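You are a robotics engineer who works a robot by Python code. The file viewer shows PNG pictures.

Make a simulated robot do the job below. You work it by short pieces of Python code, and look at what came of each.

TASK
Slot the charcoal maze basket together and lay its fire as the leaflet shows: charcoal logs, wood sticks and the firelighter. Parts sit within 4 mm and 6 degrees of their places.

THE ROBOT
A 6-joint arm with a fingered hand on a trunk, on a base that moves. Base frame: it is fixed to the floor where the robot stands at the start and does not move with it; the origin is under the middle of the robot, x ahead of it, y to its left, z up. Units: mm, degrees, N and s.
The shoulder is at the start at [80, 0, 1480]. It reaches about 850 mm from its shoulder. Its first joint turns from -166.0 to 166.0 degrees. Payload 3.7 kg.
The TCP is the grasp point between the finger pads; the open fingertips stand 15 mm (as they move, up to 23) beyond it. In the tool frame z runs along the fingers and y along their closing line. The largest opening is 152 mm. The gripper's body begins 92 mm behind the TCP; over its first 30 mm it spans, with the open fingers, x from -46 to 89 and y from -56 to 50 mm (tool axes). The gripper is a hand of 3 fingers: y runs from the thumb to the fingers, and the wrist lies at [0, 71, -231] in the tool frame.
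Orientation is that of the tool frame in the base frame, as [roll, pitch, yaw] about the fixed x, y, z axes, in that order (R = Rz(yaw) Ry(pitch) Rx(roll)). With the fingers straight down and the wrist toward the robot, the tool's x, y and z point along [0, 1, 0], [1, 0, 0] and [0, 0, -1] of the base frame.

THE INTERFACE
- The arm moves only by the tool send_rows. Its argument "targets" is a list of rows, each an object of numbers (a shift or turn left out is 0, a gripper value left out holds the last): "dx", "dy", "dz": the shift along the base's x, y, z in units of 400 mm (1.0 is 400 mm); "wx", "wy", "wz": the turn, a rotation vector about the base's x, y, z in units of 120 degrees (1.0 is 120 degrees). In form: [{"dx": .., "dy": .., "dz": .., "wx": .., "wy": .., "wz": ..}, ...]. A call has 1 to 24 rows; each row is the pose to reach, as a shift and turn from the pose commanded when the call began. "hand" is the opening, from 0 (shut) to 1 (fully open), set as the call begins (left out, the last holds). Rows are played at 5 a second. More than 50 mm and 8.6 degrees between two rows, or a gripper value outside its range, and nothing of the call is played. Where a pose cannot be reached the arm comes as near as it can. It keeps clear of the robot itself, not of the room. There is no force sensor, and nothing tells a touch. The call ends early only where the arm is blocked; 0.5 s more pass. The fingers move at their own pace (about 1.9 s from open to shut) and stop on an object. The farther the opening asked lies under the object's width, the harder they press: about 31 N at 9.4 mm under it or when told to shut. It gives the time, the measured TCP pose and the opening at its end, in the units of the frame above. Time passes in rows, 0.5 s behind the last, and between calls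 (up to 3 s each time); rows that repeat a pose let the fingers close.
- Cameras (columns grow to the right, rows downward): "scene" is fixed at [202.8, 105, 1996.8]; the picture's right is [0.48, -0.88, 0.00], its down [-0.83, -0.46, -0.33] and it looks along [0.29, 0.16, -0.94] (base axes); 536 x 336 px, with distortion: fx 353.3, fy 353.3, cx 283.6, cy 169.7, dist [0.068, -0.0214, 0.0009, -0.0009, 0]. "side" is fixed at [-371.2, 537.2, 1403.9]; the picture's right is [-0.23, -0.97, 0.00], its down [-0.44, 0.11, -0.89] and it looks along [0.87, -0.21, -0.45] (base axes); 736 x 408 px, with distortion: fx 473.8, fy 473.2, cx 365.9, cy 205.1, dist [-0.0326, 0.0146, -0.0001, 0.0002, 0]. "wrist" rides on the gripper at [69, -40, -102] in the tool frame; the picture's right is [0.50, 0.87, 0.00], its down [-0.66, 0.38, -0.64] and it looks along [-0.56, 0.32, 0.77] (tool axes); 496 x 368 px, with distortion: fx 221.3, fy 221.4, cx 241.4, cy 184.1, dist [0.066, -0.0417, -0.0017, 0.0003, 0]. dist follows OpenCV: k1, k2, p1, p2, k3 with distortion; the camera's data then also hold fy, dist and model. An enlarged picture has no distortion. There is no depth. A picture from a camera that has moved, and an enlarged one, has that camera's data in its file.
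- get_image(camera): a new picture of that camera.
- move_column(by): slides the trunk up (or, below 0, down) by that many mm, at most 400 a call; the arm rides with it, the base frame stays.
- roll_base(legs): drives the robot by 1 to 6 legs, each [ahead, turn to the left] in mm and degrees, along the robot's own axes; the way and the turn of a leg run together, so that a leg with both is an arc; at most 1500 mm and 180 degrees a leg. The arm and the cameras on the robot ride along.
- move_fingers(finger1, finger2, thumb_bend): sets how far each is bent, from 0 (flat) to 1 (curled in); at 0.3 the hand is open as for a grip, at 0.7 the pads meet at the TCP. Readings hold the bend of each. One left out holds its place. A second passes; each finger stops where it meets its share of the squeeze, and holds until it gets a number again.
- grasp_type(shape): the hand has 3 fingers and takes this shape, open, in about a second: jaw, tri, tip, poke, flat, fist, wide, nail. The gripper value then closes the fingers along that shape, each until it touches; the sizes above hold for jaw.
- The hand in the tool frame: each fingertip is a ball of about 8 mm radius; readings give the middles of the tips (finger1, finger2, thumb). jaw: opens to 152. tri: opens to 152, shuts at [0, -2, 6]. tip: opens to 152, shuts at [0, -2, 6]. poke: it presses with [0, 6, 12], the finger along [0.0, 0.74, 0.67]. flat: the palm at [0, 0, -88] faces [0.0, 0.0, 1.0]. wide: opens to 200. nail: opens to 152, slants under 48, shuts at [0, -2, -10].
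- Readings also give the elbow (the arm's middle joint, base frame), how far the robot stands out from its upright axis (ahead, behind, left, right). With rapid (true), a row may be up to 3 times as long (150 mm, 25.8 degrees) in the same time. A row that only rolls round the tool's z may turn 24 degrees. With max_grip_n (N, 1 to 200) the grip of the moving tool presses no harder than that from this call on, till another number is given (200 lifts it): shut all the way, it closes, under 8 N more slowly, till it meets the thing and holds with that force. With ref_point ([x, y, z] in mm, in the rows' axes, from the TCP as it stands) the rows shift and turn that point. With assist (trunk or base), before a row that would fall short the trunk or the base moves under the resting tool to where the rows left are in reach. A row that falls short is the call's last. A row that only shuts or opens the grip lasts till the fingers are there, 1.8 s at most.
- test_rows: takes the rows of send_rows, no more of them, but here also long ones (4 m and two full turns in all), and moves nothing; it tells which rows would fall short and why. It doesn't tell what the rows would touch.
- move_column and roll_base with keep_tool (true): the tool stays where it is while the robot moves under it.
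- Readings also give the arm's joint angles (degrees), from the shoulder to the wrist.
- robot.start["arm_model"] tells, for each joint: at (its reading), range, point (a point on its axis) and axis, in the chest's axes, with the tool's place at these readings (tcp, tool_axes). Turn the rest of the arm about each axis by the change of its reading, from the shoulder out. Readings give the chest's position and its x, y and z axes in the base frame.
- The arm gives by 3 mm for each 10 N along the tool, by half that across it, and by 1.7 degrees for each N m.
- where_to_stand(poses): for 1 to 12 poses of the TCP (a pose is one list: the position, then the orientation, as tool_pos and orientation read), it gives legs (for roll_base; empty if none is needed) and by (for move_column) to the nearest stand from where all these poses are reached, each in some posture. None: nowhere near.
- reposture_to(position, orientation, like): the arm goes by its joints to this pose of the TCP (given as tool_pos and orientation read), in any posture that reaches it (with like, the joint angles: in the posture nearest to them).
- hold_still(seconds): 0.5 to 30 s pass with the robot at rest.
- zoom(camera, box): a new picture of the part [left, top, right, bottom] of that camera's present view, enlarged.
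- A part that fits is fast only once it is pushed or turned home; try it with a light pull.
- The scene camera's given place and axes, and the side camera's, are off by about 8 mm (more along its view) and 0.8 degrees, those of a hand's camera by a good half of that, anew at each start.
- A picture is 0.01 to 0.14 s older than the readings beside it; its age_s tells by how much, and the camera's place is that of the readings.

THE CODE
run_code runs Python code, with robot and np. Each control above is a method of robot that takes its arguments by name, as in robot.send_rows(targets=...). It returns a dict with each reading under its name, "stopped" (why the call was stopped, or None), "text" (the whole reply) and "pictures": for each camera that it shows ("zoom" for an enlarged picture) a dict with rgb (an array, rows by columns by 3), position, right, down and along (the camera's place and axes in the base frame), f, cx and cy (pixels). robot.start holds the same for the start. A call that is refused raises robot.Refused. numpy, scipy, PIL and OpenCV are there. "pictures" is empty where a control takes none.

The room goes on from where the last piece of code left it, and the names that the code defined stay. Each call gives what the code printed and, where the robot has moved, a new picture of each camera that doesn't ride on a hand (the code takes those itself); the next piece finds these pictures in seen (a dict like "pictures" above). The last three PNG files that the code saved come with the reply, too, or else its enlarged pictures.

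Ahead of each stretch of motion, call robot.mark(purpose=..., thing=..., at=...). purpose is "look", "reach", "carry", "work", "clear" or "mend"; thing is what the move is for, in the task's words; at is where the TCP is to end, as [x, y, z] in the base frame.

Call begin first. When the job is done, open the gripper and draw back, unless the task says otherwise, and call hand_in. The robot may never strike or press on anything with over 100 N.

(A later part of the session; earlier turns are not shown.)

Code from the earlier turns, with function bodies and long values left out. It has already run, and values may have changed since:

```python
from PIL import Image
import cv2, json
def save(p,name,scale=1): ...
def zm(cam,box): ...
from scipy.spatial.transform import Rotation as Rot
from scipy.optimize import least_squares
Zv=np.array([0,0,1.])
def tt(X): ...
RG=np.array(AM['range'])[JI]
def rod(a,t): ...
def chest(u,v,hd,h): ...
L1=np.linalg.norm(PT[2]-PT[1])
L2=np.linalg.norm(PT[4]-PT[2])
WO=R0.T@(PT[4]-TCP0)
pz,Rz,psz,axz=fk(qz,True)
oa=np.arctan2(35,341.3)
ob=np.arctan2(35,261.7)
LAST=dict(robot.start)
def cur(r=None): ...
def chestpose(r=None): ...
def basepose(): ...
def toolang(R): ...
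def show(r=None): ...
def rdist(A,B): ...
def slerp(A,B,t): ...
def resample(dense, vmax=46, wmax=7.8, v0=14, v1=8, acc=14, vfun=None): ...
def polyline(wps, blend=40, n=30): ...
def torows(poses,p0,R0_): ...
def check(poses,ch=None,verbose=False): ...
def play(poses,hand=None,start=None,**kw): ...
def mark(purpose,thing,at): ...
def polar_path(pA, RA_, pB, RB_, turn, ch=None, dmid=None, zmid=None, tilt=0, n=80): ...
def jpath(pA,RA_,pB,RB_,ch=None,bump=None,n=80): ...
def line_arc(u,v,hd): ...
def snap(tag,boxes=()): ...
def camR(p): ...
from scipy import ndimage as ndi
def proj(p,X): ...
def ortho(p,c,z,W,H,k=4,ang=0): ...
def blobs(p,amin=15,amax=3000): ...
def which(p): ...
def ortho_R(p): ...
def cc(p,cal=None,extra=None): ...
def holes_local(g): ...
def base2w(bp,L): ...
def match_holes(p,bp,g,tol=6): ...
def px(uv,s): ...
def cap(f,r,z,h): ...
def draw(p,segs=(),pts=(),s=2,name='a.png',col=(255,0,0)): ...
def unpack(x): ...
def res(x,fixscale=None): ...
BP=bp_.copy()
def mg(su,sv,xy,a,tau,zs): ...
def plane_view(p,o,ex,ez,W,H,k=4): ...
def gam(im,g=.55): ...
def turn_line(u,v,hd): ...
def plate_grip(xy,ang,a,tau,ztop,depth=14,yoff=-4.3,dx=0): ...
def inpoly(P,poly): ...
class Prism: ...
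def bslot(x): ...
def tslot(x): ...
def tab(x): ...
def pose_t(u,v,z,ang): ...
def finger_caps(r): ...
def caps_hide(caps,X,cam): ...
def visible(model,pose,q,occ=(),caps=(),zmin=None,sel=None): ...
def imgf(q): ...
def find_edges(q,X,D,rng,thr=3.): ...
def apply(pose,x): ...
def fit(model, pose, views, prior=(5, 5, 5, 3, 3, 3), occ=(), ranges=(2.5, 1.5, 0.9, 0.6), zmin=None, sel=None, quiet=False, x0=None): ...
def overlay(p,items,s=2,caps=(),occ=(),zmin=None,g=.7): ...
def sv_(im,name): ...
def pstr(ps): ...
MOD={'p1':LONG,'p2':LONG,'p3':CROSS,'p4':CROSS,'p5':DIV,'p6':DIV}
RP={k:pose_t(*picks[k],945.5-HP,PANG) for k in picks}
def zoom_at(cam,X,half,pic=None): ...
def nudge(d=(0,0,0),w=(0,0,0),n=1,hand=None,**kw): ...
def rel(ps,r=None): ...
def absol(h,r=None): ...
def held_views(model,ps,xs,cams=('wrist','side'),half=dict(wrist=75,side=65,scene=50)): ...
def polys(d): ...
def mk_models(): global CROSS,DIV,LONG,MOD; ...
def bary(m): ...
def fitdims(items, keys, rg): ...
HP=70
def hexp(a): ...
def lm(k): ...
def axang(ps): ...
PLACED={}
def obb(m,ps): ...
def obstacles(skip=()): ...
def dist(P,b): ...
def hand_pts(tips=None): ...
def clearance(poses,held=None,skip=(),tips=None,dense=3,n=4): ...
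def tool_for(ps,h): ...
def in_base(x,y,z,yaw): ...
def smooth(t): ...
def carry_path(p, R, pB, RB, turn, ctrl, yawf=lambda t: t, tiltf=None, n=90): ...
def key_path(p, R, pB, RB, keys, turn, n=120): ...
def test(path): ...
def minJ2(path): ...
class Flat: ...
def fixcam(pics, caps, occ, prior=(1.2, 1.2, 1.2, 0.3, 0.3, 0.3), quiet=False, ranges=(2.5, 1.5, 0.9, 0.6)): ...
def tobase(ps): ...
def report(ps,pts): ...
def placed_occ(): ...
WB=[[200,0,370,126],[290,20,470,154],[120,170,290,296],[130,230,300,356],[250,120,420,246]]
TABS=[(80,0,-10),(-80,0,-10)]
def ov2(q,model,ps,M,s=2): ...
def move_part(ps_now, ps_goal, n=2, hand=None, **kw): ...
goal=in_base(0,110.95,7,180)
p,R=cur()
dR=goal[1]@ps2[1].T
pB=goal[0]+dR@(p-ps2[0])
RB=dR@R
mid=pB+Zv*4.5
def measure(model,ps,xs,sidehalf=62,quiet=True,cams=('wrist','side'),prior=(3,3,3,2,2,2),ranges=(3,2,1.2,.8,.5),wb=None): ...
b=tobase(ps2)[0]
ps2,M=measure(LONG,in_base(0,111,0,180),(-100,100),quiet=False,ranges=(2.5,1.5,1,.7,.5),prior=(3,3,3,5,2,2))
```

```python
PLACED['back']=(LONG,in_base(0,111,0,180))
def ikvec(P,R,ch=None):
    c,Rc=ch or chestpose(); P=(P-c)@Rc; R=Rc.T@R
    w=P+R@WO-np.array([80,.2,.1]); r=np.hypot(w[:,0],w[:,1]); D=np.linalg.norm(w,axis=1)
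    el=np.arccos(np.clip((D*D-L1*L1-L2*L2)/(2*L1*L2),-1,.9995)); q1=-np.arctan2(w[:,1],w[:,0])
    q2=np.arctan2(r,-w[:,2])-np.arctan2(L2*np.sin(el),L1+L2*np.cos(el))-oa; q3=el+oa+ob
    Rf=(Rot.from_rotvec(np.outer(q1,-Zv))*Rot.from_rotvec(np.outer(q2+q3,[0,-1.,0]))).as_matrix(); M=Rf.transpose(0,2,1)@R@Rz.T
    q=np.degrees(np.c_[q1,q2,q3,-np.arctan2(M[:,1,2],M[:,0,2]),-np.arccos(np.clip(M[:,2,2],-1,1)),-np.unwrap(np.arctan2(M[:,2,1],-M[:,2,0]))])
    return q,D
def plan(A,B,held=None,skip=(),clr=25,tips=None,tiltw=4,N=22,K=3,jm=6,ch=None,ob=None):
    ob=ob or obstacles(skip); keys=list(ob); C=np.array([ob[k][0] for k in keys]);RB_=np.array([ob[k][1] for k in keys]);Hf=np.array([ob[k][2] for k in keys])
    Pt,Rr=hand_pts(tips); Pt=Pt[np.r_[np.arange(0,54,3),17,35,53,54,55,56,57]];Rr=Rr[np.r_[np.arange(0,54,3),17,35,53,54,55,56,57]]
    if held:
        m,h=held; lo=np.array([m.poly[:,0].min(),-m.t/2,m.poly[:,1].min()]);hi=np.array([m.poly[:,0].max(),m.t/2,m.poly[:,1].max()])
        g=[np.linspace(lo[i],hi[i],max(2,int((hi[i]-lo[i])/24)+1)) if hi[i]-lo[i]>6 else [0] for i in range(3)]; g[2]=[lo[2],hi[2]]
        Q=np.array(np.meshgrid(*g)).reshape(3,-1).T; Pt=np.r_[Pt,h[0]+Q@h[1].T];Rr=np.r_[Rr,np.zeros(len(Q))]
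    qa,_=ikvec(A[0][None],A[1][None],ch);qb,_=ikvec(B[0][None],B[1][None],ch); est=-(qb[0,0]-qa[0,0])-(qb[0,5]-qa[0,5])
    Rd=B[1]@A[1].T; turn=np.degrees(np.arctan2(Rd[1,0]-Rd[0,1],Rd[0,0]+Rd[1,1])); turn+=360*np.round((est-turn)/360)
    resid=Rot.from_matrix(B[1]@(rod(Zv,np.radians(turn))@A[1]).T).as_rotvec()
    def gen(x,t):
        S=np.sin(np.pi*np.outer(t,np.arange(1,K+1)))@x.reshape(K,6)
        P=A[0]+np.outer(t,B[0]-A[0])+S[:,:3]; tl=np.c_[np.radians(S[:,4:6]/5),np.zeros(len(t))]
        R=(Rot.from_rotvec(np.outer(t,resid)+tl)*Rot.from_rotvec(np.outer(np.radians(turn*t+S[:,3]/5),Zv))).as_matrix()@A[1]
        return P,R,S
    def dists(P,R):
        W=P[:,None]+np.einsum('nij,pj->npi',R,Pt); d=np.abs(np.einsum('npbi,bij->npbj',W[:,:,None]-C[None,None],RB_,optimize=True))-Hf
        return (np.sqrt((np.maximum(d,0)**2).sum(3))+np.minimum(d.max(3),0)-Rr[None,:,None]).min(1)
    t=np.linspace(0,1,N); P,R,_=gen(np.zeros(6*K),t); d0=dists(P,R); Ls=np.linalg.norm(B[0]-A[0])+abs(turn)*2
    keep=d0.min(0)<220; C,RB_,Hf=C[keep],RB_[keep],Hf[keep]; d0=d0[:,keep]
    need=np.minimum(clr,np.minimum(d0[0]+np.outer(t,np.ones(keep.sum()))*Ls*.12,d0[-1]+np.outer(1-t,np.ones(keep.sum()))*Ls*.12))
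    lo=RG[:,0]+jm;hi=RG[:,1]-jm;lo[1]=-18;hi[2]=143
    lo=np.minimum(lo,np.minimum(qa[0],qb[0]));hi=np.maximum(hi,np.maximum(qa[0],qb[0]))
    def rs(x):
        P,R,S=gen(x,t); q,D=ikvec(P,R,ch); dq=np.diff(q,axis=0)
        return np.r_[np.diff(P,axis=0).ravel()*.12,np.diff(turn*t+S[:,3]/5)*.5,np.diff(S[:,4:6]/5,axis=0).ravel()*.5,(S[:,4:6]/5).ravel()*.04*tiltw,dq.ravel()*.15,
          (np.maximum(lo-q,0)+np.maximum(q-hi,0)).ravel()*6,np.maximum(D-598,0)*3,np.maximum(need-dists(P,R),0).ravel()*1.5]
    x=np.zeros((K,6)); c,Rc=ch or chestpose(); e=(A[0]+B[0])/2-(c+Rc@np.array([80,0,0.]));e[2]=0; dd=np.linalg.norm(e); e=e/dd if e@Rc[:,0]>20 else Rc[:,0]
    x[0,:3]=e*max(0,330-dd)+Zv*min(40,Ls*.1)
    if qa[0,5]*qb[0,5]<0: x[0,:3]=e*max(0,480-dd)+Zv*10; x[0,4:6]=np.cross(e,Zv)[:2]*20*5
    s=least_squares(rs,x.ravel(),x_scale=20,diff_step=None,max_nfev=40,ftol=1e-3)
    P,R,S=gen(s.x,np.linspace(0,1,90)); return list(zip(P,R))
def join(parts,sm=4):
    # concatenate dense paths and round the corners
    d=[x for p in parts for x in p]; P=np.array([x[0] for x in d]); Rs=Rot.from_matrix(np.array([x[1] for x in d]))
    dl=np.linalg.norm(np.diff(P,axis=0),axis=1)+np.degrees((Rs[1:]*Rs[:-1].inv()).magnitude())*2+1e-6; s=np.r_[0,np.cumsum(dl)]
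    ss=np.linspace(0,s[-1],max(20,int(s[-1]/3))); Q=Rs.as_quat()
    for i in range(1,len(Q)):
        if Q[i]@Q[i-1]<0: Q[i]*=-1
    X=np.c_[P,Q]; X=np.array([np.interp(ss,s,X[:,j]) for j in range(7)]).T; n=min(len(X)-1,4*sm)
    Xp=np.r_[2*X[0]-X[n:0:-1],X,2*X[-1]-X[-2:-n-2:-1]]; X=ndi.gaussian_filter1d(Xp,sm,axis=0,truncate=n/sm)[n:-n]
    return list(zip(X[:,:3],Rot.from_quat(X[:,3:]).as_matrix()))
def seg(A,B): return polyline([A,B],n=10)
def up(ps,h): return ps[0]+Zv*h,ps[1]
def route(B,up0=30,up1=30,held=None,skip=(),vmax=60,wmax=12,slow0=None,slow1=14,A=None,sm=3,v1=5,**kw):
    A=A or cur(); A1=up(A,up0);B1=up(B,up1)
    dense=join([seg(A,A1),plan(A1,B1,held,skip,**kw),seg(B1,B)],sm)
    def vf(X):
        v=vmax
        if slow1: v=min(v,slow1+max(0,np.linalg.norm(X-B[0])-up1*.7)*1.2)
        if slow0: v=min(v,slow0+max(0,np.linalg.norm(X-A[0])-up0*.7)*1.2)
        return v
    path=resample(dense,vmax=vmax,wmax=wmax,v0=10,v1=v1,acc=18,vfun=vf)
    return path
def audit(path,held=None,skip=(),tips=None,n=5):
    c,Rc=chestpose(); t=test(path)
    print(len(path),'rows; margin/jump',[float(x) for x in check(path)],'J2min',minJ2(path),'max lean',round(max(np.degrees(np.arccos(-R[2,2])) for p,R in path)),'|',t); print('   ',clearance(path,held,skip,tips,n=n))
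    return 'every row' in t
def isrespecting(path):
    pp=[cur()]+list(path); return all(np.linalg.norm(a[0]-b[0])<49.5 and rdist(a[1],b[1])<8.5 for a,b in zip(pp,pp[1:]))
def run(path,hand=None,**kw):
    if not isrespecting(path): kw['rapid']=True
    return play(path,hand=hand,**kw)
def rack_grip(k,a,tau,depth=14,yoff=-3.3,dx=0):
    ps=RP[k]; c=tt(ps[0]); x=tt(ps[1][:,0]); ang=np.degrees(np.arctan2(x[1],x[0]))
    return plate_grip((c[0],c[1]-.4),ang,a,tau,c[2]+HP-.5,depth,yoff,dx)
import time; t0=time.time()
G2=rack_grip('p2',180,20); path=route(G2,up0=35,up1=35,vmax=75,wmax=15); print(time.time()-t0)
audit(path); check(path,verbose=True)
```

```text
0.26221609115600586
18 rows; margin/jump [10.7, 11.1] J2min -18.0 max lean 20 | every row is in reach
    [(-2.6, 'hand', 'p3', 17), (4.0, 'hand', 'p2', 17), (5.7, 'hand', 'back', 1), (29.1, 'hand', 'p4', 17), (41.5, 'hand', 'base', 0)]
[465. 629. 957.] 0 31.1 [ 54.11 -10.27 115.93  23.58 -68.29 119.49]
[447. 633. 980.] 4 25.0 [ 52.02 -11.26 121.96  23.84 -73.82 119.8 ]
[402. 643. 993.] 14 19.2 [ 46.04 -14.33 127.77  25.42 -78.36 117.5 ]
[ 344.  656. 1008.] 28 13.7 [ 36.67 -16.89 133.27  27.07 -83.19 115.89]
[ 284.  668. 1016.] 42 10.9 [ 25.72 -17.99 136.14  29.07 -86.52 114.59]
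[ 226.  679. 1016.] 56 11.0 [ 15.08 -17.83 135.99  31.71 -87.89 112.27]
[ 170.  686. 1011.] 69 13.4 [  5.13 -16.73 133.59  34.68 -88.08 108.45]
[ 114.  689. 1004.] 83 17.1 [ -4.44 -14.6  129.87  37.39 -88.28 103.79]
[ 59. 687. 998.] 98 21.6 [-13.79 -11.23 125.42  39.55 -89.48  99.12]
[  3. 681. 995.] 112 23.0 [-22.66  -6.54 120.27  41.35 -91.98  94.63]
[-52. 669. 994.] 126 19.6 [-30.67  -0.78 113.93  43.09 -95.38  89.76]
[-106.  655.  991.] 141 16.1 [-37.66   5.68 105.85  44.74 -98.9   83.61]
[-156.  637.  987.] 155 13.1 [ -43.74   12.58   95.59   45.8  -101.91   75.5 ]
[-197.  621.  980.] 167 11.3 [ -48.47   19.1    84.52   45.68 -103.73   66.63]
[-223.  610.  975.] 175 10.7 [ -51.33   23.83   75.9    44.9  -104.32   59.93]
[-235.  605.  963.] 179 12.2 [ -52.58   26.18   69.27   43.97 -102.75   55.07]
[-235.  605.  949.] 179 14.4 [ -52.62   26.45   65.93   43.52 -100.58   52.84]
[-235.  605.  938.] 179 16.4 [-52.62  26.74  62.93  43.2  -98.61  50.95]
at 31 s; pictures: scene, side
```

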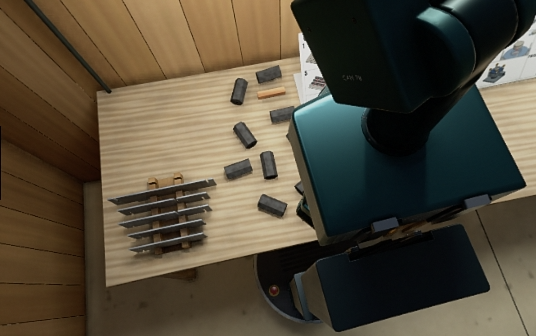

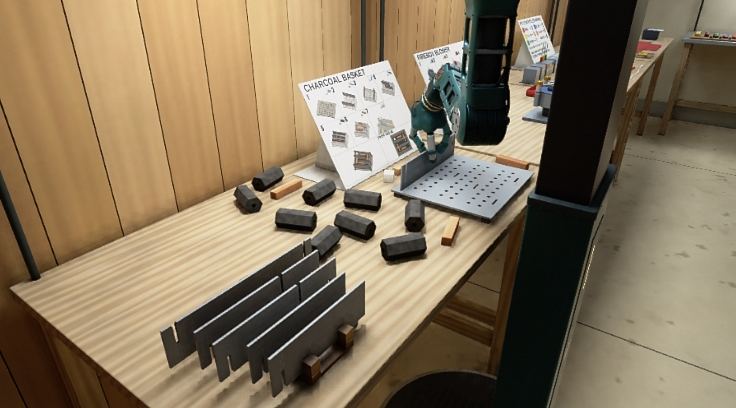

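```python
G2=rack_grip('p2',180,20,yoff=-4.2); path=route(G2,up0=45,up1=48,vmax=70,wmax=14,slow0=16,slow1=12)
TP26=[[17.5,10.1,5],[-17.5,10.1,6],[0,-20.3,6]]
if audit(path,tips=TP26):
    mark('reach','long wall 2',G2[0])
    run(path,hand=26/152); show(); print(tt(G2[0]))
    v=snap('p2_open'); z=zoom_at('side',G2[0],70); sv_(cv2.resize(gam(z['rgb'],.6),None,fx=1.5,fy=1.5,interpolation=cv2.INTER_CUBIC),'b.png')
    z=zm('wrist',[170,90,330,210]); sv_(overlay(z,[(MOD[k],RP[k]) for k in RP],caps=finger_caps(LAST),s=1.5),'a.png')
```

```text
20 rows; margin/jump [8.6, 13.1] J2min -18.0 max lean 20 | every row is in reach
    [(-0.2, 'hand', 'p3', 19), (3.1, 'hand', 'p2', 18), (4.4, 'hand', 'back', 0), (30.6, 'hand', 'p4', 19), (42.6, 'hand', 'base', 0)]
t 35.6 tcp [-234.4  605.8  938.4] a 178.95 lean [-19.59, 0.36] w 25.9 q [-52.3, 26.5, 0.0, 63.7, 43.2, -99.1, 51.2] base [207.9 333.1  91.5] h 1480.1
   tips [[18.3, 10.9, 5.9], [-18.1, 9.3, 5.9], [-0.3, -20.4, 6.3]] bend [0.63, 0.63, 0.63]
[-235.34  606.13  937.96]
at 36 s; pictures: scene, side, b.png, a.png
```

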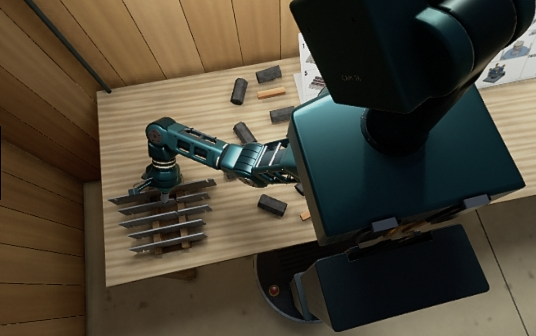

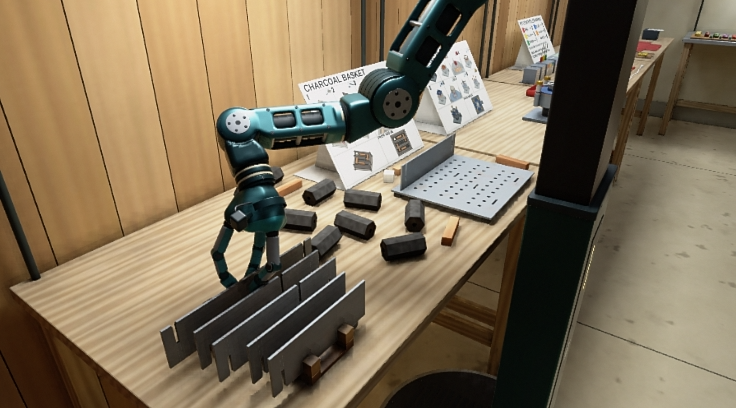

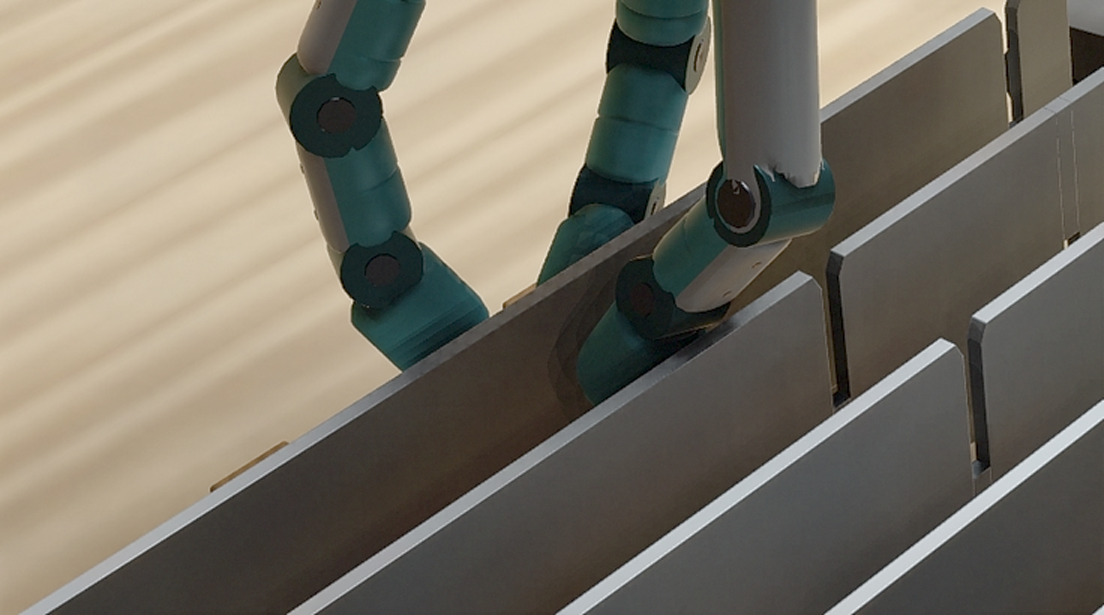

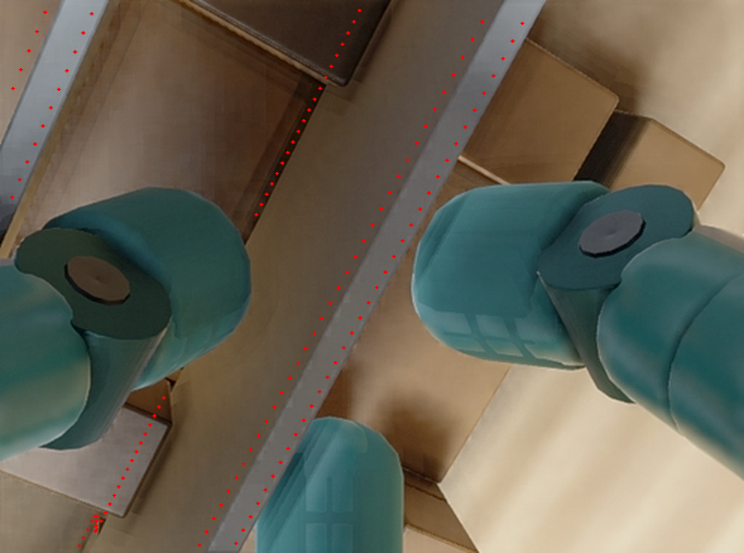

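```python
nudge(hand=0); show()
HELD=rel(RP['p2']); ps0=RP.pop('p2')
goal=in_base(0,-111,17,180); Bt=tool_for(goal,HELD)
path=route(Bt,up0=50,up1=25,held=(LONG,HELD),vmax=60,wmax=11,slow0=13,slow1=16,clr=28)
ok=audit(path,(LONG,HELD)); check(path,verbose=True)
```

```text
t 36.9 tcp [-234.6  606.4  939.1] a 178.95 lean [-19.59, 0.36] w 3.8 q [-52.3, 26.4, 0.0, 63.9, 43.3, -99.2, 51.3] base [208.2 332.9  91.5] h 1480.1
   tips [[7.9, 3.6, 6.9], [-10.2, 5.6, 4.7], [0.2, -12.9, 7.1]] bend [0.69, 0.69, 0.69]
26 rows; margin/jump [3.7, 21.0] J2min -18.5 max lean 21 | every row is in reach
    [(-1.9, 'part', 'back', 18), (7.0, 'part', 'base', 25), (7.6, 'hand', 'p3', 0), (10.3, 'part', 'table', 0), (23.1, 'part', 'p3', 4)]
[-235.  606.  952.] 179 14.0 [ -52.42   26.33   66.61   43.59 -101.01   53.19]
[-235.  606.  964.] 179 11.9 [ -52.42   26.18   69.63   44.02 -103.08   55.22]
[-234.  606.  978.] 179 9.9 [ -52.39   26.09   72.63   44.54 -105.12   57.35]
[-219.  608.  994.] 175 7.9 [ -50.97   22.8    81.41   46.15 -107.07   63.24]
[-184.  614. 1004.] 165 8.3 [ -47.53   16.12   93.72   47.9  -106.69   71.63]
[-147.  623. 1016.] 154 9.5 [ -43.49   10.34  104.55   48.39 -105.45   80.26]
[-119.  638. 1028.] 144 11.2 [ -40.24    7.2   111.74   46.7  -103.75   88.28]
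[-104.  661. 1038.] 134 13.6 [ -38.75    6.98  115.16   42.38 -101.44   96.1 ]
[ -97.  687. 1046.] 124 16.7 [-38.81   8.5  115.64  36.19 -98.32 103.72]
[ -89.  708. 1051.] 113 20.2 [-38.95   9.49 115.65  30.04 -94.77 111.4 ]
[ -74.  719. 1053.] 103 23.3 [-38.25   8.83 117.12  25.05 -91.75 119.36]
[ -49.  722. 1053.] 92 25.2 [-36.51   6.74 120.18  21.24 -89.84 127.4 ]
[ -18.  718. 1053.] 81 22.7 [-33.68   3.74 124.29  18.45 -89.19 135.15]
[  19.  708. 1052.] 70 18.2 [-29.55   0.23 128.85  16.66 -89.78 142.14]
[  60.  694. 1051.] 60 13.6 [-23.74  -3.52 133.41  16.   -91.48 147.87]
[ 105.  675. 1049.] 50 9.4 [-15.69  -7.27 137.57  16.56 -94.2  151.68]
[ 155.  652. 1046.] 41 6.1 [ -4.7  -10.73 140.9   18.24 -97.9  152.77]
[ 207.  625. 1042.] 31 4.2 [   8.95  -13.36  142.85   20.34 -102.2   150.47]
[ 258.  596. 1037.] 23 3.7 [  23.83  -14.91  143.29   21.82 -106.15  145.04]
[ 307.  565. 1031.] 16 4.4 [  39.16  -15.7   142.57   22.41 -108.64  136.94]
[ 354.  530. 1023.] 10 5.9 [  55.    -16.39  141.08   23.17 -108.61  126.28]
[ 397.  491. 1012.] 6 8.1 [  72.76  -17.53  138.87   26.52 -105.99  112.17]
[433. 450. 999.] 3 11.6 [  93.77  -18.46  134.77   34.91 -103.4    93.57]
[457. 418. 987.] 0 10.9 [ 110.19  -17.43  129.     43.59 -104.1    78.37]
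[463. 409. 972.] 0 12.3 [ 114.43  -17.12  124.47   45.53 -102.75   72.33]
[463. 408. 959.] 0 14.2 [ 114.54  -17.42  121.88   45.17 -100.76   70.15]
at 37 s; pictures: scene, side
```

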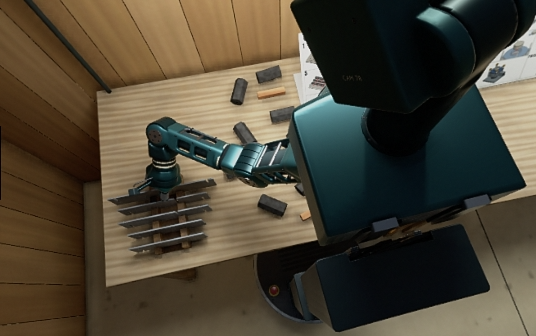

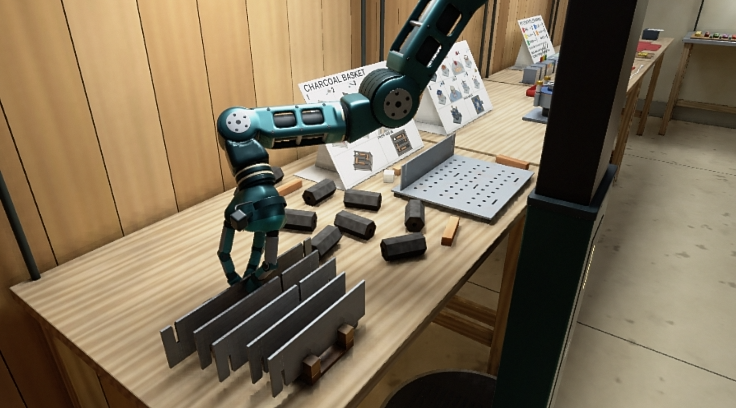

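```python
path=route(Bt,up0=50,up1=25,held=(LONG,HELD),vmax=66,wmax=12,slow0=14,slow1=18,clr=28,N=45,K=5,tiltw=15,jm=5)
ok=audit(path,(LONG,HELD)); check(path,verbose=True)
```

```text
24 rows; margin/jump [3.9, 19.4] J2min -18.0 max lean 20 | every row is in reach
    [(7.0, 'part', 'base', 23), (7.7, 'hand', 'p3', 0), (10.6, 'part', 'table', 0), (26.2, 'part', 'p3', 4), (27.6, 'part', 'back', 18)]
[-235.  606.  952.] 179 13.9 [ -52.42   26.32   66.8    43.62 -101.13   53.32]
[-235.  606.  966.] 179 11.6 [ -52.42   26.17   70.03   44.08 -103.36   55.5 ]
[-234.  607.  982.] 179 9.3 [ -52.36   26.04   73.59   44.71 -105.66   58.14]
[-222.  613.  997.] 173 8.9 [ -51.12   23.31   81.38   45.68 -106.13   65.1 ]
[-202.  624. 1008.] 163 10.5 [ -49.1    19.22   90.44   45.81 -104.51   73.96]
[-174.  637. 1021.] 152 12.8 [ -46.53   14.7   100.2    44.6  -102.16   83.92]
[-143.  650. 1032.] 140 15.2 [-43.82  10.47 108.77  42.16 -99.75  92.87]
[-109.  660. 1040.] 128 17.6 [-41.1    6.27 116.49  38.69 -97.35 101.08]
[ -73.  667. 1047.] 116 20.1 [-38.66   1.98 123.48  34.28 -94.89 108.89]
[ -37.  669. 1052.] 105 17.3 [-36.64  -2.34 129.68  28.98 -92.34 116.55]
[  -0.  668. 1055.] 93 12.1 [-34.79  -6.56 134.89  23.06 -89.81 124.04]
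[  38.  667. 1057.] 81 8.1 [-32.25 -10.47 138.86  17.21 -87.46 130.91]
[  80.  669. 1056.] 69 5.5 [-27.62 -13.86 141.5   12.52 -85.44 136.21]
[ 129.  673. 1053.] 58 4.2 [-19.25 -16.45 142.83  10.24 -83.84 138.66]
[ 189.  678. 1049.] 46 4.0 [ -5.88 -17.86 143.04  11.36 -83.04 137.06]
[ 254.  675. 1048.] 36 4.2 [ 10.39 -18.01 142.78  15.43 -83.8  131.94]
[ 316.  658. 1049.] 28 4.2 [ 27.83 -17.74 142.83  21.34 -86.32 124.78]
[ 370.  623. 1051.] 21 3.9 [ 46.36 -17.67 143.06  28.5  -90.41 116.15]
[ 412.  574. 1048.] 15 4.6 [ 65.72 -17.83 142.38  35.96 -95.46 106.31]
[ 440.  517. 1036.] 10 7.5 [  84.69  -18.02  139.51   42.04 -100.22   95.48]
[ 455.  462. 1013.] 5 11.7 [ 100.86  -17.91  134.25   45.25 -103.3    84.67]
[461. 422. 992.] 1 10.5 [ 111.2   -17.17  128.94   46.04 -104.49   76.91]
[463. 409. 973.] 0 12.1 [ 114.45  -17.1   124.59   45.61 -102.86   72.4 ]
[463. 408. 959.] 0 14.2 [ 114.54  -17.42  121.88   45.17 -100.76   70.15]
at 37 s; pictures: scene, side
```

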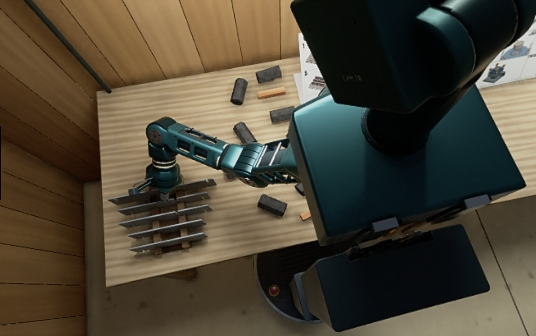

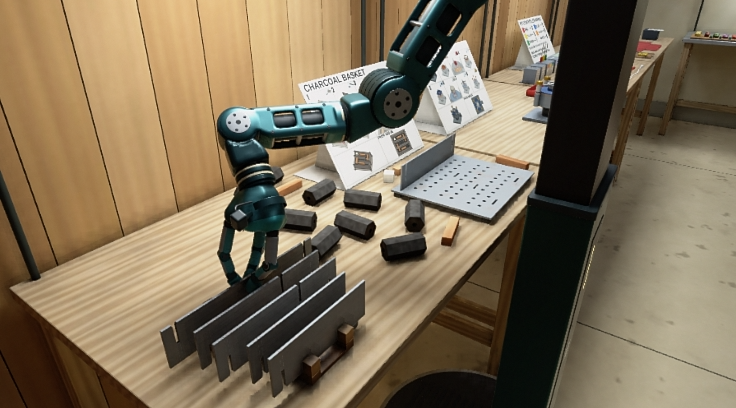

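```python
mark('carry','long wall 2',Bt[0]-Zv*17)
run(path); show(); print(tt(Bt[0]))
ps=absol(HELD); report(ps,TABS)
ps2,M=measure(LONG,ps,(-100,100),quiet=False,ranges=(4,3,2,1.2,.8,.5)); report(ps2,TABS)
sv_(ov2(M['wz'][0],LONG,ps2,M,1.5),'a.png');sv_(ov2(M['sz'][0],LONG,ps2,M,1.5),'b.png'); save(M['v']['full'],'c.png',1.5)
```

```text
t 42.2 tcp [462.3 408.2 957.2] a -0.05 lean [19.6, -0.12] w 2.5 q [114.6, -17.5, 0.0, 121.9, 45.0, -100.8, 70.0] base [209.1 333.1  91.5] h 1480.0
   tips [[5.2, 3.1, 5.2], [-5.1, 2.3, 4.3], [-0.2, -10.6, 6.6]] bend [0.71, 0.71, 0.69]
[463.3  408.3  959.31]
in base: o [  -1.11 -111.39   14.86] yaw -179.91 pitch 0.11 lean 0.27 | pts [[-81.13, -111.56, 5.02], [78.87, -111.32, 4.71]]
fit d [-0.37 -1.23 -1.33  0.2  -0.13 -0.02] sd [0.13 0.05 0.48 0.27 0.18 0.04] n/mad [(53, 0.05), (27, 0.06)]
fit d [-0.06 -0.13 -0.    0.    0.   -0.02] sd [0.16 0.06 0.07 0.01 0.01 0.02] n/mad [(218, 0.1), (490, 0.07)]
fit d [ 1.15  1.09 -0.05 -0.32 -0.19 -0.74] sd [0.12 0.03 0.04 0.03 0.03 0.01] n/mad [(117, 0.08), (26, 0.25), (141, 0.17), (94, 0.15), (16, 0.13), (378, 0.12), (431, 0.12)]
in base: o [   0.04 -110.3    14.81] yaw 179.35 pitch -0.08 lean 0.60 | pts [[-79.94, -109.49, 4.7], [80.05, -111.31, 4.92]]
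at 42 s; pictures: scene, side, a.png, b.png, c.png
```

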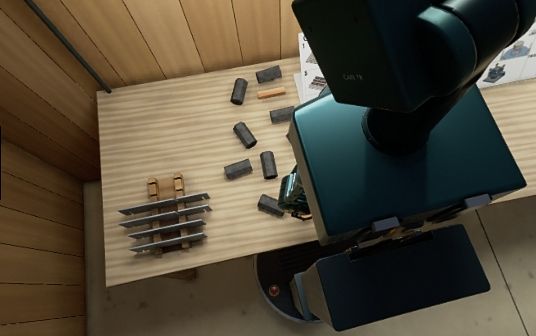

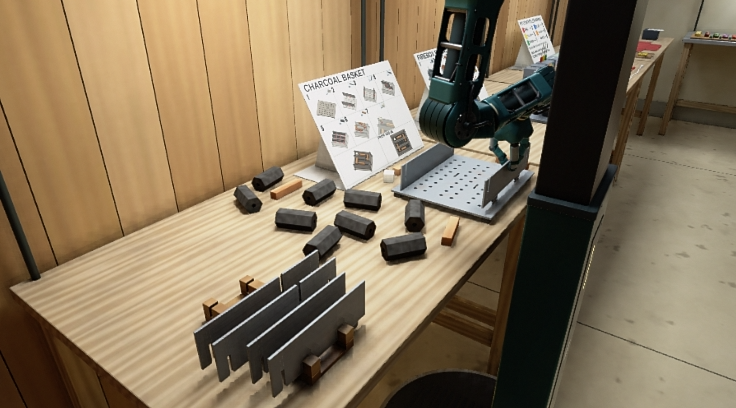

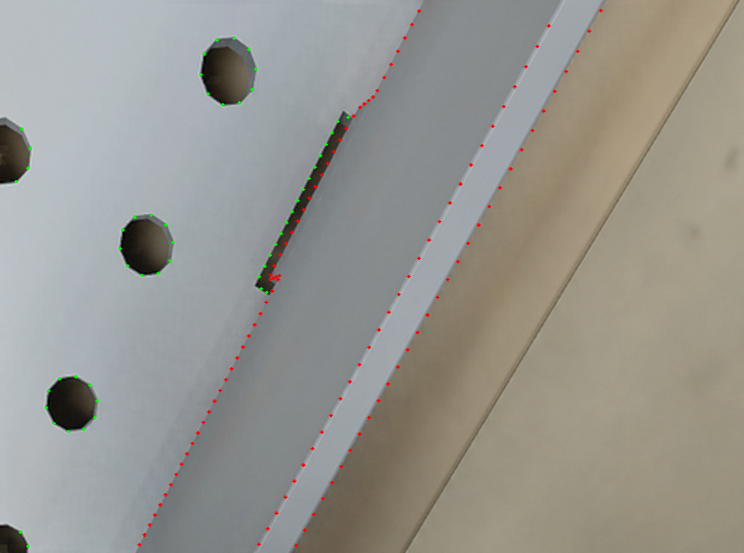

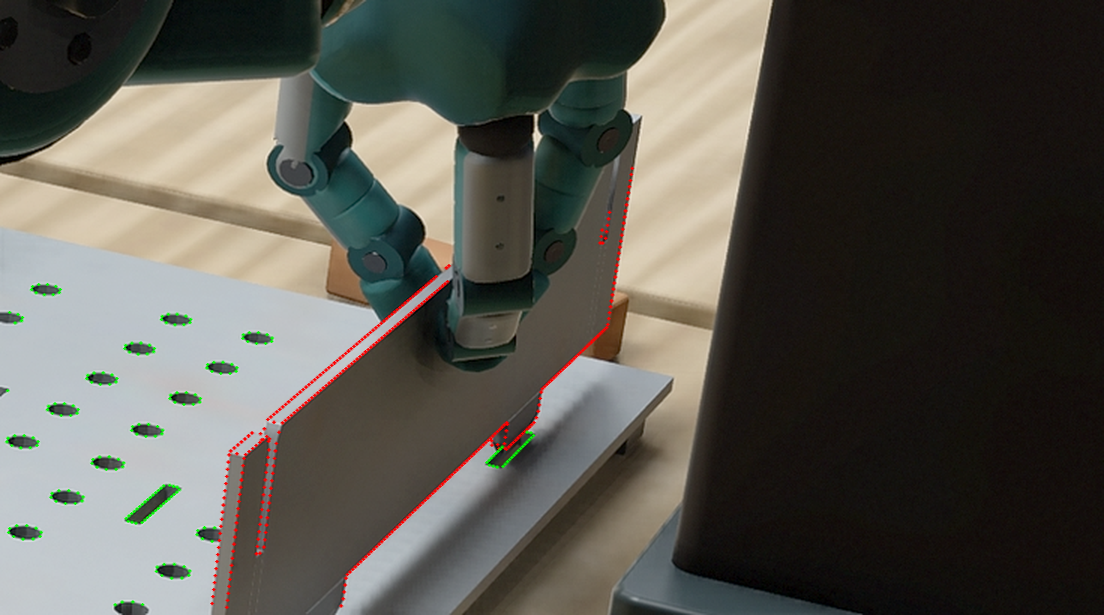

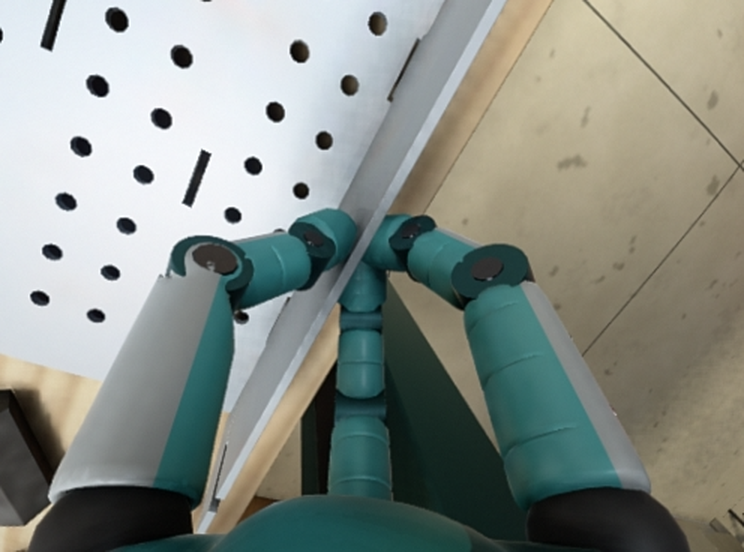

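```python
WBL=[[200,0,370,126],[40,0,210,126],[10,110,180,236],[120,170,290,296],[130,230,300,356]]
ps2,M=measure(LONG,ps2,(-100,100),quiet=False,ranges=(1.2,.8,.5),wb=WBL); report(ps2,TABS)
goal=in_base(0,-111,11.8,180)
move_part(ps2,goal,2)
ps2,M=measure(LONG,goal,(-100,100),quiet=False,ranges=(1.5,1,.7,.5),wb=WBL); report(ps2,TABS)
for sub in (M['views'][:5],M['views'][5:]): report(fit(LONG,ps2,sub,prior=(.5,.5,.3,1,.2,1),ranges=(.8,.5),zmin=BP[2]+.3,quiet=True),TABS)
```

```text
fit d [-0.42 -1.27 -1.73 -0.08 -0.09  0.01] sd [0.04 0.03 0.1  0.09 0.07 0.02] n/mad [(52, 0.05), (124, 0.06), (102, 0.04), (14, 0.05)]
fit d [-0.04 -0.13 -0.03  0.   -0.   -0.01] sd [0.16 0.06 0.07 0.01 0.01 0.02] n/mad [(214, 0.06), (496, 0.06)]
fit d [-0.39 -0.11  0.3   0.11 -0.03 -0.04] sd [0.1  0.03 0.04 0.03 0.02 0.01] n/mad [(115, 0.1), (8, 0.25), (144, 0.13), (100, 0.13), (379, 0.08), (433, 0.08)]
in base: o [  -0.35 -110.41   15.11] yaw 179.31 pitch -0.11 lean 0.49 | pts [[-80.33, -109.53, 4.96], [79.66, -111.46, 5.26]]
  asked [ 0.53 -1.16 -3.35] [0.49 0.11 0.69] got [ 2.72 -1.76 -1.7 ] [ 0.56 -0.1   0.51]
fit d [-0.71 -1.04  0.13 -0.11 -0.09  0.04] sd [0.04 0.03 0.11 0.1  0.07 0.03] n/mad [(37, 0.08), (118, 0.06), (107, 0.03), (8, 0.02)]
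fit d [ 0.04 -0.11 -0.01  0.   -0.   -0.01] sd [0.16 0.06 0.07 0.01 0.01 0.02] n/mad [(222, 0.06), (491, 0.07)]
fit d [ 0.72 -0.16  0.79 -0.03 -0.21  0.01] sd [0.11 0.03 0.04 0.03 0.02 0.01] n/mad [(114, 0.08), (9, 0.32), (139, 0.13), (95, 0.08), (370, 0.07), (439, 0.08)]
in base: o [   0.72 -111.16   12.59] yaw -179.99 pitch -0.21 lean 0.03 | pts [[-79.25, -111.17, 2.3], [80.75, -111.15, 2.88]]
in base: o [   1.14 -111.31   12.22] yaw -179.94 pitch -0.38 lean 0.12 | pts [[-78.79, -111.41, 1.69], [81.2, -111.25, 2.76]]
in base: o [   0.78 -111.1    12.58] yaw 179.99 pitch -0.21 lean -0.05 | pts [[-79.18, -111.08, 2.28], [80.82, -111.11, 2.88]]
at 43 s; pictures: scene, side, 174_zoom.png, 175_zoom.png, 176_zoom.png
```

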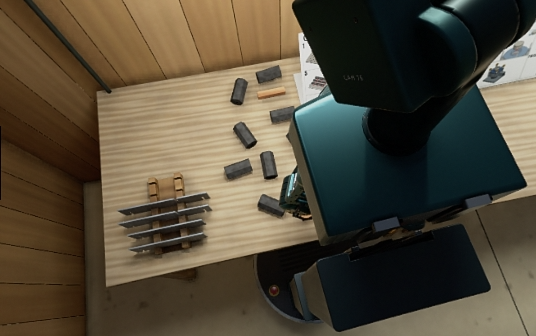

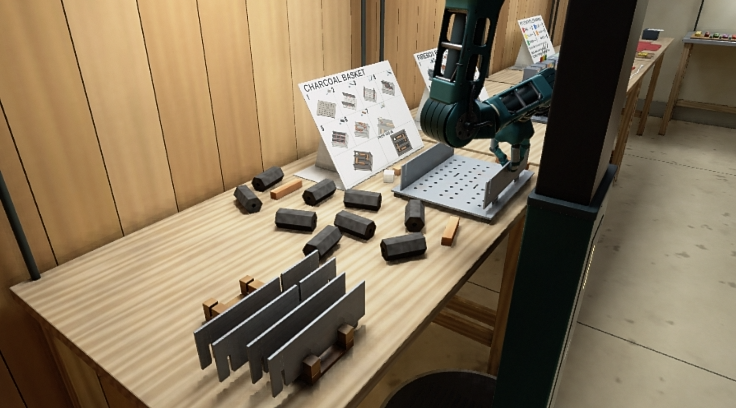

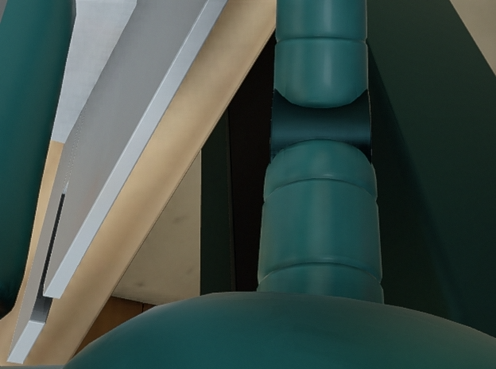

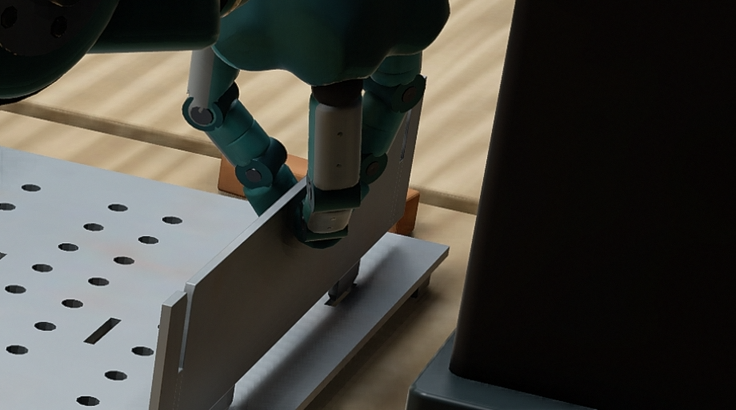

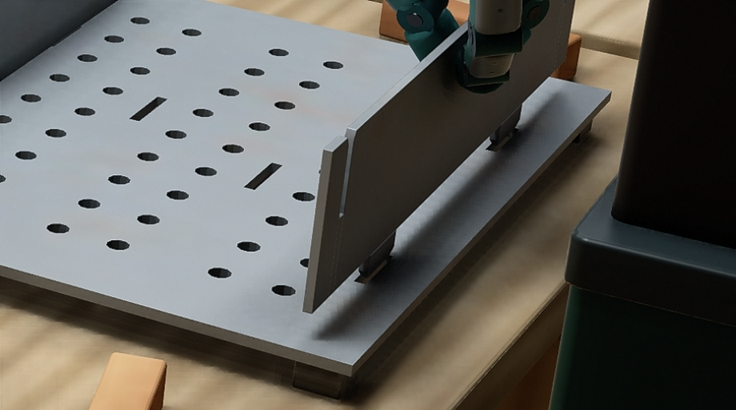

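```python
def blank(): Image.new('RGB',(8,8)).save('a.png')
nudge((-.6,.1,-6.2),n=3)
ps2,M=measure(LONG,in_base(0,-111,6.8,180),(-100,100),ranges=(3,1.5,1,.7,.5),wb=WBL); report(ps2,TABS)
b=tobase(ps2)[0]
if b[2]<8.6:
    nudge((-b[0]*.6,(-111-b[1])*.5,-b[2]-1),n=3)
    ps2,M=measure(LONG,in_base(0,-111,0,180),(-100,100),ranges=(2.5,1.5,1,.7,.5),wb=WBL); report(ps2,TABS)
sv_(ov2(M['sz'][1],LONG,ps2,M,1.5),'a.png')
```

```text
in base: o [   0.41 -110.81    5.77] yaw 179.95 pitch 0.48 lean 0.08 | pts [[-79.67, -110.76, -3.56], [80.32, -110.89, -4.9]]
in base: o [  -0.87 -111.63    0.46] yaw 179.84 pitch -0.02 lean -0.10 | pts [[-80.87, -111.39, -9.57], [79.13, -111.83, -9.51]]
at 45 s; pictures: scene, side, a.png
```

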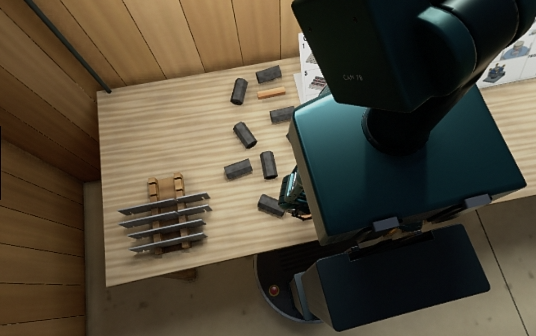

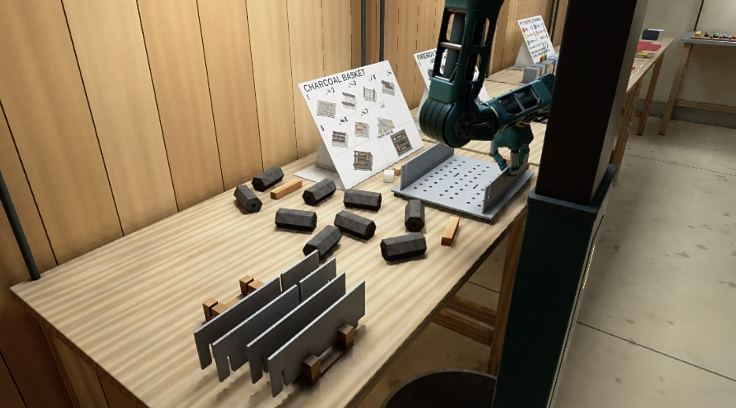

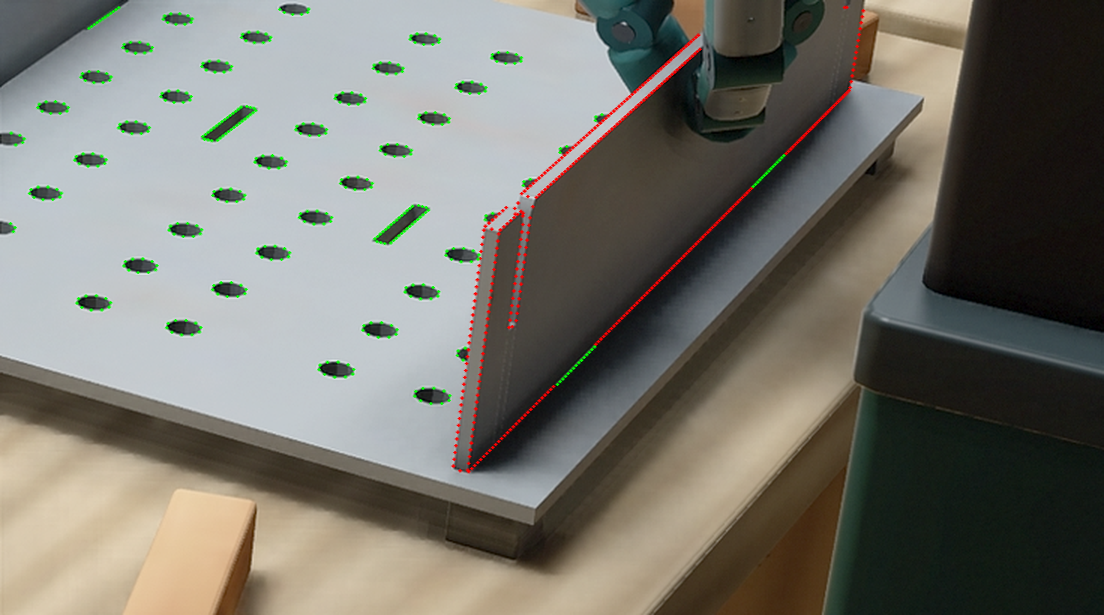

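```python
mark('clear','long wall 2',cur()[0]+Zv*45)
nudge(hand=30/152)
ps2,M=measure(LONG,in_base(0,-111,0,180),(-100,100),ranges=(2.5,1.5,1,.7,.5),wb=WBL,prior=(3,3,3,5,2,2)); report(ps2,TABS)
PLACED['front']=(LONG,in_base(0,-111,0,180)); blank()
def qinfo(poses,ch=None):
    P=np.array([p for p,R in poses]);R=np.array([R for p,R in poses]); q,D=ikvec(P,R,ch)
    m=np.minimum(q-RG[:,0],RG[:,1]-q); return 'm %4.1f J2 %5.1f J6 %6.1f J7 %6.1f D %3d'%(m.min(),q[:,1].min(),q[:,4].min(),q[0,5],D.max())
u0,v0,h0=basepose()
for tau in(0,10,15,20):
    G=rack_grip('p3',180,tau); H=(G[1].T@(RP['p3'][0]-G[0]),G[1].T@RP['p3'][1])
    print('tau',tau,'pick',qinfo([G,up(G,30),up(G,50)]))
    for back in(0,60,120,180):
        ch=chest(u0,v0-back,h0,1480); print('    back',back,qinfo([tool_for(in_base(-136.5,0,z,90),H) for z in(0,40,80)],ch))
```

```text
in base: o [  -0.02 -111.5     0.09] yaw 179.86 pitch -0.01 lean 0.12 | pts [[-80.02, -111.33, -9.92], [79.98, -111.71, -9.9]]
tau 0 pick m  4.1 J2  36.7 J6 -110.9 J7   65.3 D 585
    back 0 m  1.8 J2 -30.4 J6  -97.2 J7 -113.8 D 331
    back 60 m  8.6 J2 -20.2 J6 -104.8 J7 -110.4 D 356
    back 120 m  7.0 J2 -10.1 J6 -108.0 J7 -108.7 D 388
    back 180 m  6.4 J2  -0.3 J6 -108.6 J7 -106.8 D 426
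tau 10 pick m  5.8 J2  28.8 J6 -109.2 J7   62.2 D 556
    back 0 m  6.6 J2 -23.5 J6 -108.4 J7 -117.1 D 350
    back 60 m  2.0 J2 -13.4 J6 -113.0 J7 -115.5 D 380
    back 120 m  0.5 J2  -3.5 J6 -114.5 J7 -113.8 D 416
    back 180 m  1.1 J2   6.4 J6 -113.9 J7 -111.4 D 458
tau 15 pick m  7.4 J2  25.3 J6 -107.6 J7   59.5 D 545
    back 0 m  2.5 J2 -20.1 J6 -112.5 J7 -119.2 D 363
    back 60 m -1.0 J2 -10.1 J6 -116.0 J7 -117.9 D 395
    back 120 m -1.8 J2  -0.2 J6 -116.8 J7 -116.0 D 433
    back 180 m -0.9 J2   9.7 J6 -115.9 J7 -113.1 D 476
tau 20 pick m  9.5 J2  22.0 J6 -105.5 J7   56.2 D 535
    back 0 m -0.7 J2 -16.9 J6 -115.7 J7 -121.4 D 378
    back 60 m -3.4 J2  -6.9 J6 -118.4 J7 -120.1 D 412
    back 120 m -3.8 J2   2.9 J6 -118.8 J7 -117.9 D 451
    back 180 m -2.4 J2  13.1 J6 -117.4 J7 -114.6 D 494
at 46 s; pictures: scene, side, a.png
```

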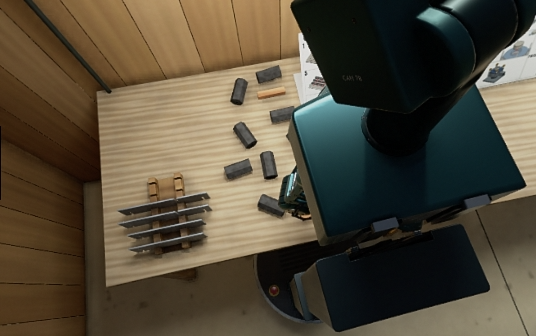

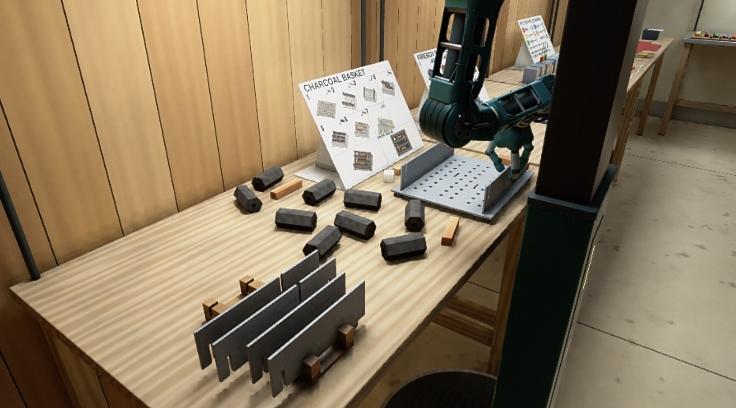

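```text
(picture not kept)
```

```python
tau=13
G3=rack_grip('p3',180,tau,yoff=-4.2,dx=-.3); H=(G3[1].T@(RP['p3'][0]-G3[0]),G3[1].T@RP['p3'][1])
path=route(G3,up0=45,up1=46,vmax=72,wmax=14,slow0=16,slow1=12,N=35,K=4)
audit(path,tips=TP26)
Bt=tool_for(in_base(-136.5,0,78,90),H)
path2=route(Bt,A=G3,up0=45,up1=8,held=(CROSS,H),skip=('p3',),vmax=62,wmax=12,slow0=14,slow1=0,clr=28,N=45,K=5,tiltw=6,jm=4)
print(len(path2),check(path2,verbose=True))
chain=path[::3]+[path[-1]]+path2[::2]+[path2[-1]]+[tool_for(in_base(-136.5,0,z,90),H) for z in(40,-2)]
print(len(chain),test(chain)); print(clearance(path2[1:],(CROSS,H),skip=('p3',),dense=1,n=6))
```

```text
24 rows; margin/jump [4.0, 21.4] J2min -18.1 max lean 20 | every row is in reach
    [(0.3, 'hand', 'p4', 23), (2.8, 'hand', 'front', 0), (3.1, 'hand', 'p3', 23), (25.8, 'hand', 'column', 0), (31.6, 'hand', 'p5', 23)]
[-236.  566.  951.] 179 12.6 [ -58.69   26.9    67.3    41.4  -102.39   62.55]
[-236.  566.  965.] 179 10.4 [ -58.69   26.82   70.39   41.88 -104.65   64.61]
[-238.  569.  983.] 179 7.6 [ -58.55   27.58   72.96   42.56 -107.37   67.03]
[-256.  594. 1015.] 179 4.3 [ -57.     36.02   64.81   43.17 -110.7    68.37]
[-270.  639. 1044.] -178 3.5 [ -53.78   51.86   39.26   40.7  -111.48   59.27]
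[-233.  653. 1002.] -168 2.3 [ -50.54   50.21   33.26   34.79 -112.68   42.13]
[-194.  658.  955.] -159 1.5 [ -47.88   43.16   37.85   28.77 -113.5    28.62]
[-156.  671.  911.] -150 4.4 [ -44.51   37.21   40.27   21.04 -110.64   13.31]
[-125.  706.  880.] -140 6.9 [ -39.69   35.05   38.39   12.53 -103.16   -3.16]
[-122.  754.  886.] -129 1.7 [-36.21  40.01  30.6    6.2  -95.78 -16.37]
[-86. 725. 869.] -119 11.7 [ -36.24   31.21   43.88   -0.16 -102.09  -25.78]
[-40. 689. 851.] -111 8.6 [ -36.01   21.9    55.93   -6.15 -106.4   -34.15]
[ 10. 658. 839.] -104 6.1 [ -35.07   13.26   66.46  -12.63 -108.91  -43.19]
[ 64. 631. 837.] -97 4.7 [ -33.02    5.05   76.75  -19.83 -110.31  -53.42]
[120. 612. 848.] -91 4.1 [ -29.32   -2.44   87.37  -27.72 -110.87  -65.21]
[173. 601. 874.] -86 4.4 [ -23.68   -8.47   98.23  -35.68 -110.64  -78.52]
[221. 598. 911.] -83 5.1 [ -16.59  -12.27  108.88  -42.62 -109.95  -92.58]
[261. 598. 956.] -82 5.3 [  -8.89  -13.55  119.    -47.75 -109.72 -106.62]
[ 295.  594. 1004.] -83 3.8 [  -0.56  -12.77  128.86  -50.77 -111.21 -120.46]
[ 317.  564. 1031.] -87 1.7 [   8.85  -13.78  136.45  -49.85 -113.3  -129.71]
[ 324.  534. 1029.] -89 2.4 [  15.57  -16.73  138.76  -47.09 -112.59 -132.17]
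[ 326.  525. 1019.] -90 4.3 [  17.81  -18.31  137.85  -45.61 -110.72 -131.37]
22 (np.float64(1.5), np.float64(25.6))
23 would fall short: row 12 (row 12: joint 6 at its end (1 is at the shoulder); short by 69.0 mm and 255.0 degrees; another posture of the arm reaches the last pose; with assist the robot looks for a place from which the rows are in reach)
[(-29.2, 'hand', 'table', 12), (-25.7, 'hand', 'LE', 11), (-20.9, 'hand', 'LF', 13), (-20.0, 'part', 'table', 11), (-17.0, 'part', 'LI', 15), (-12.5, 'part', 'LH', 14)]
at 46 s; pictures: scene, side
```

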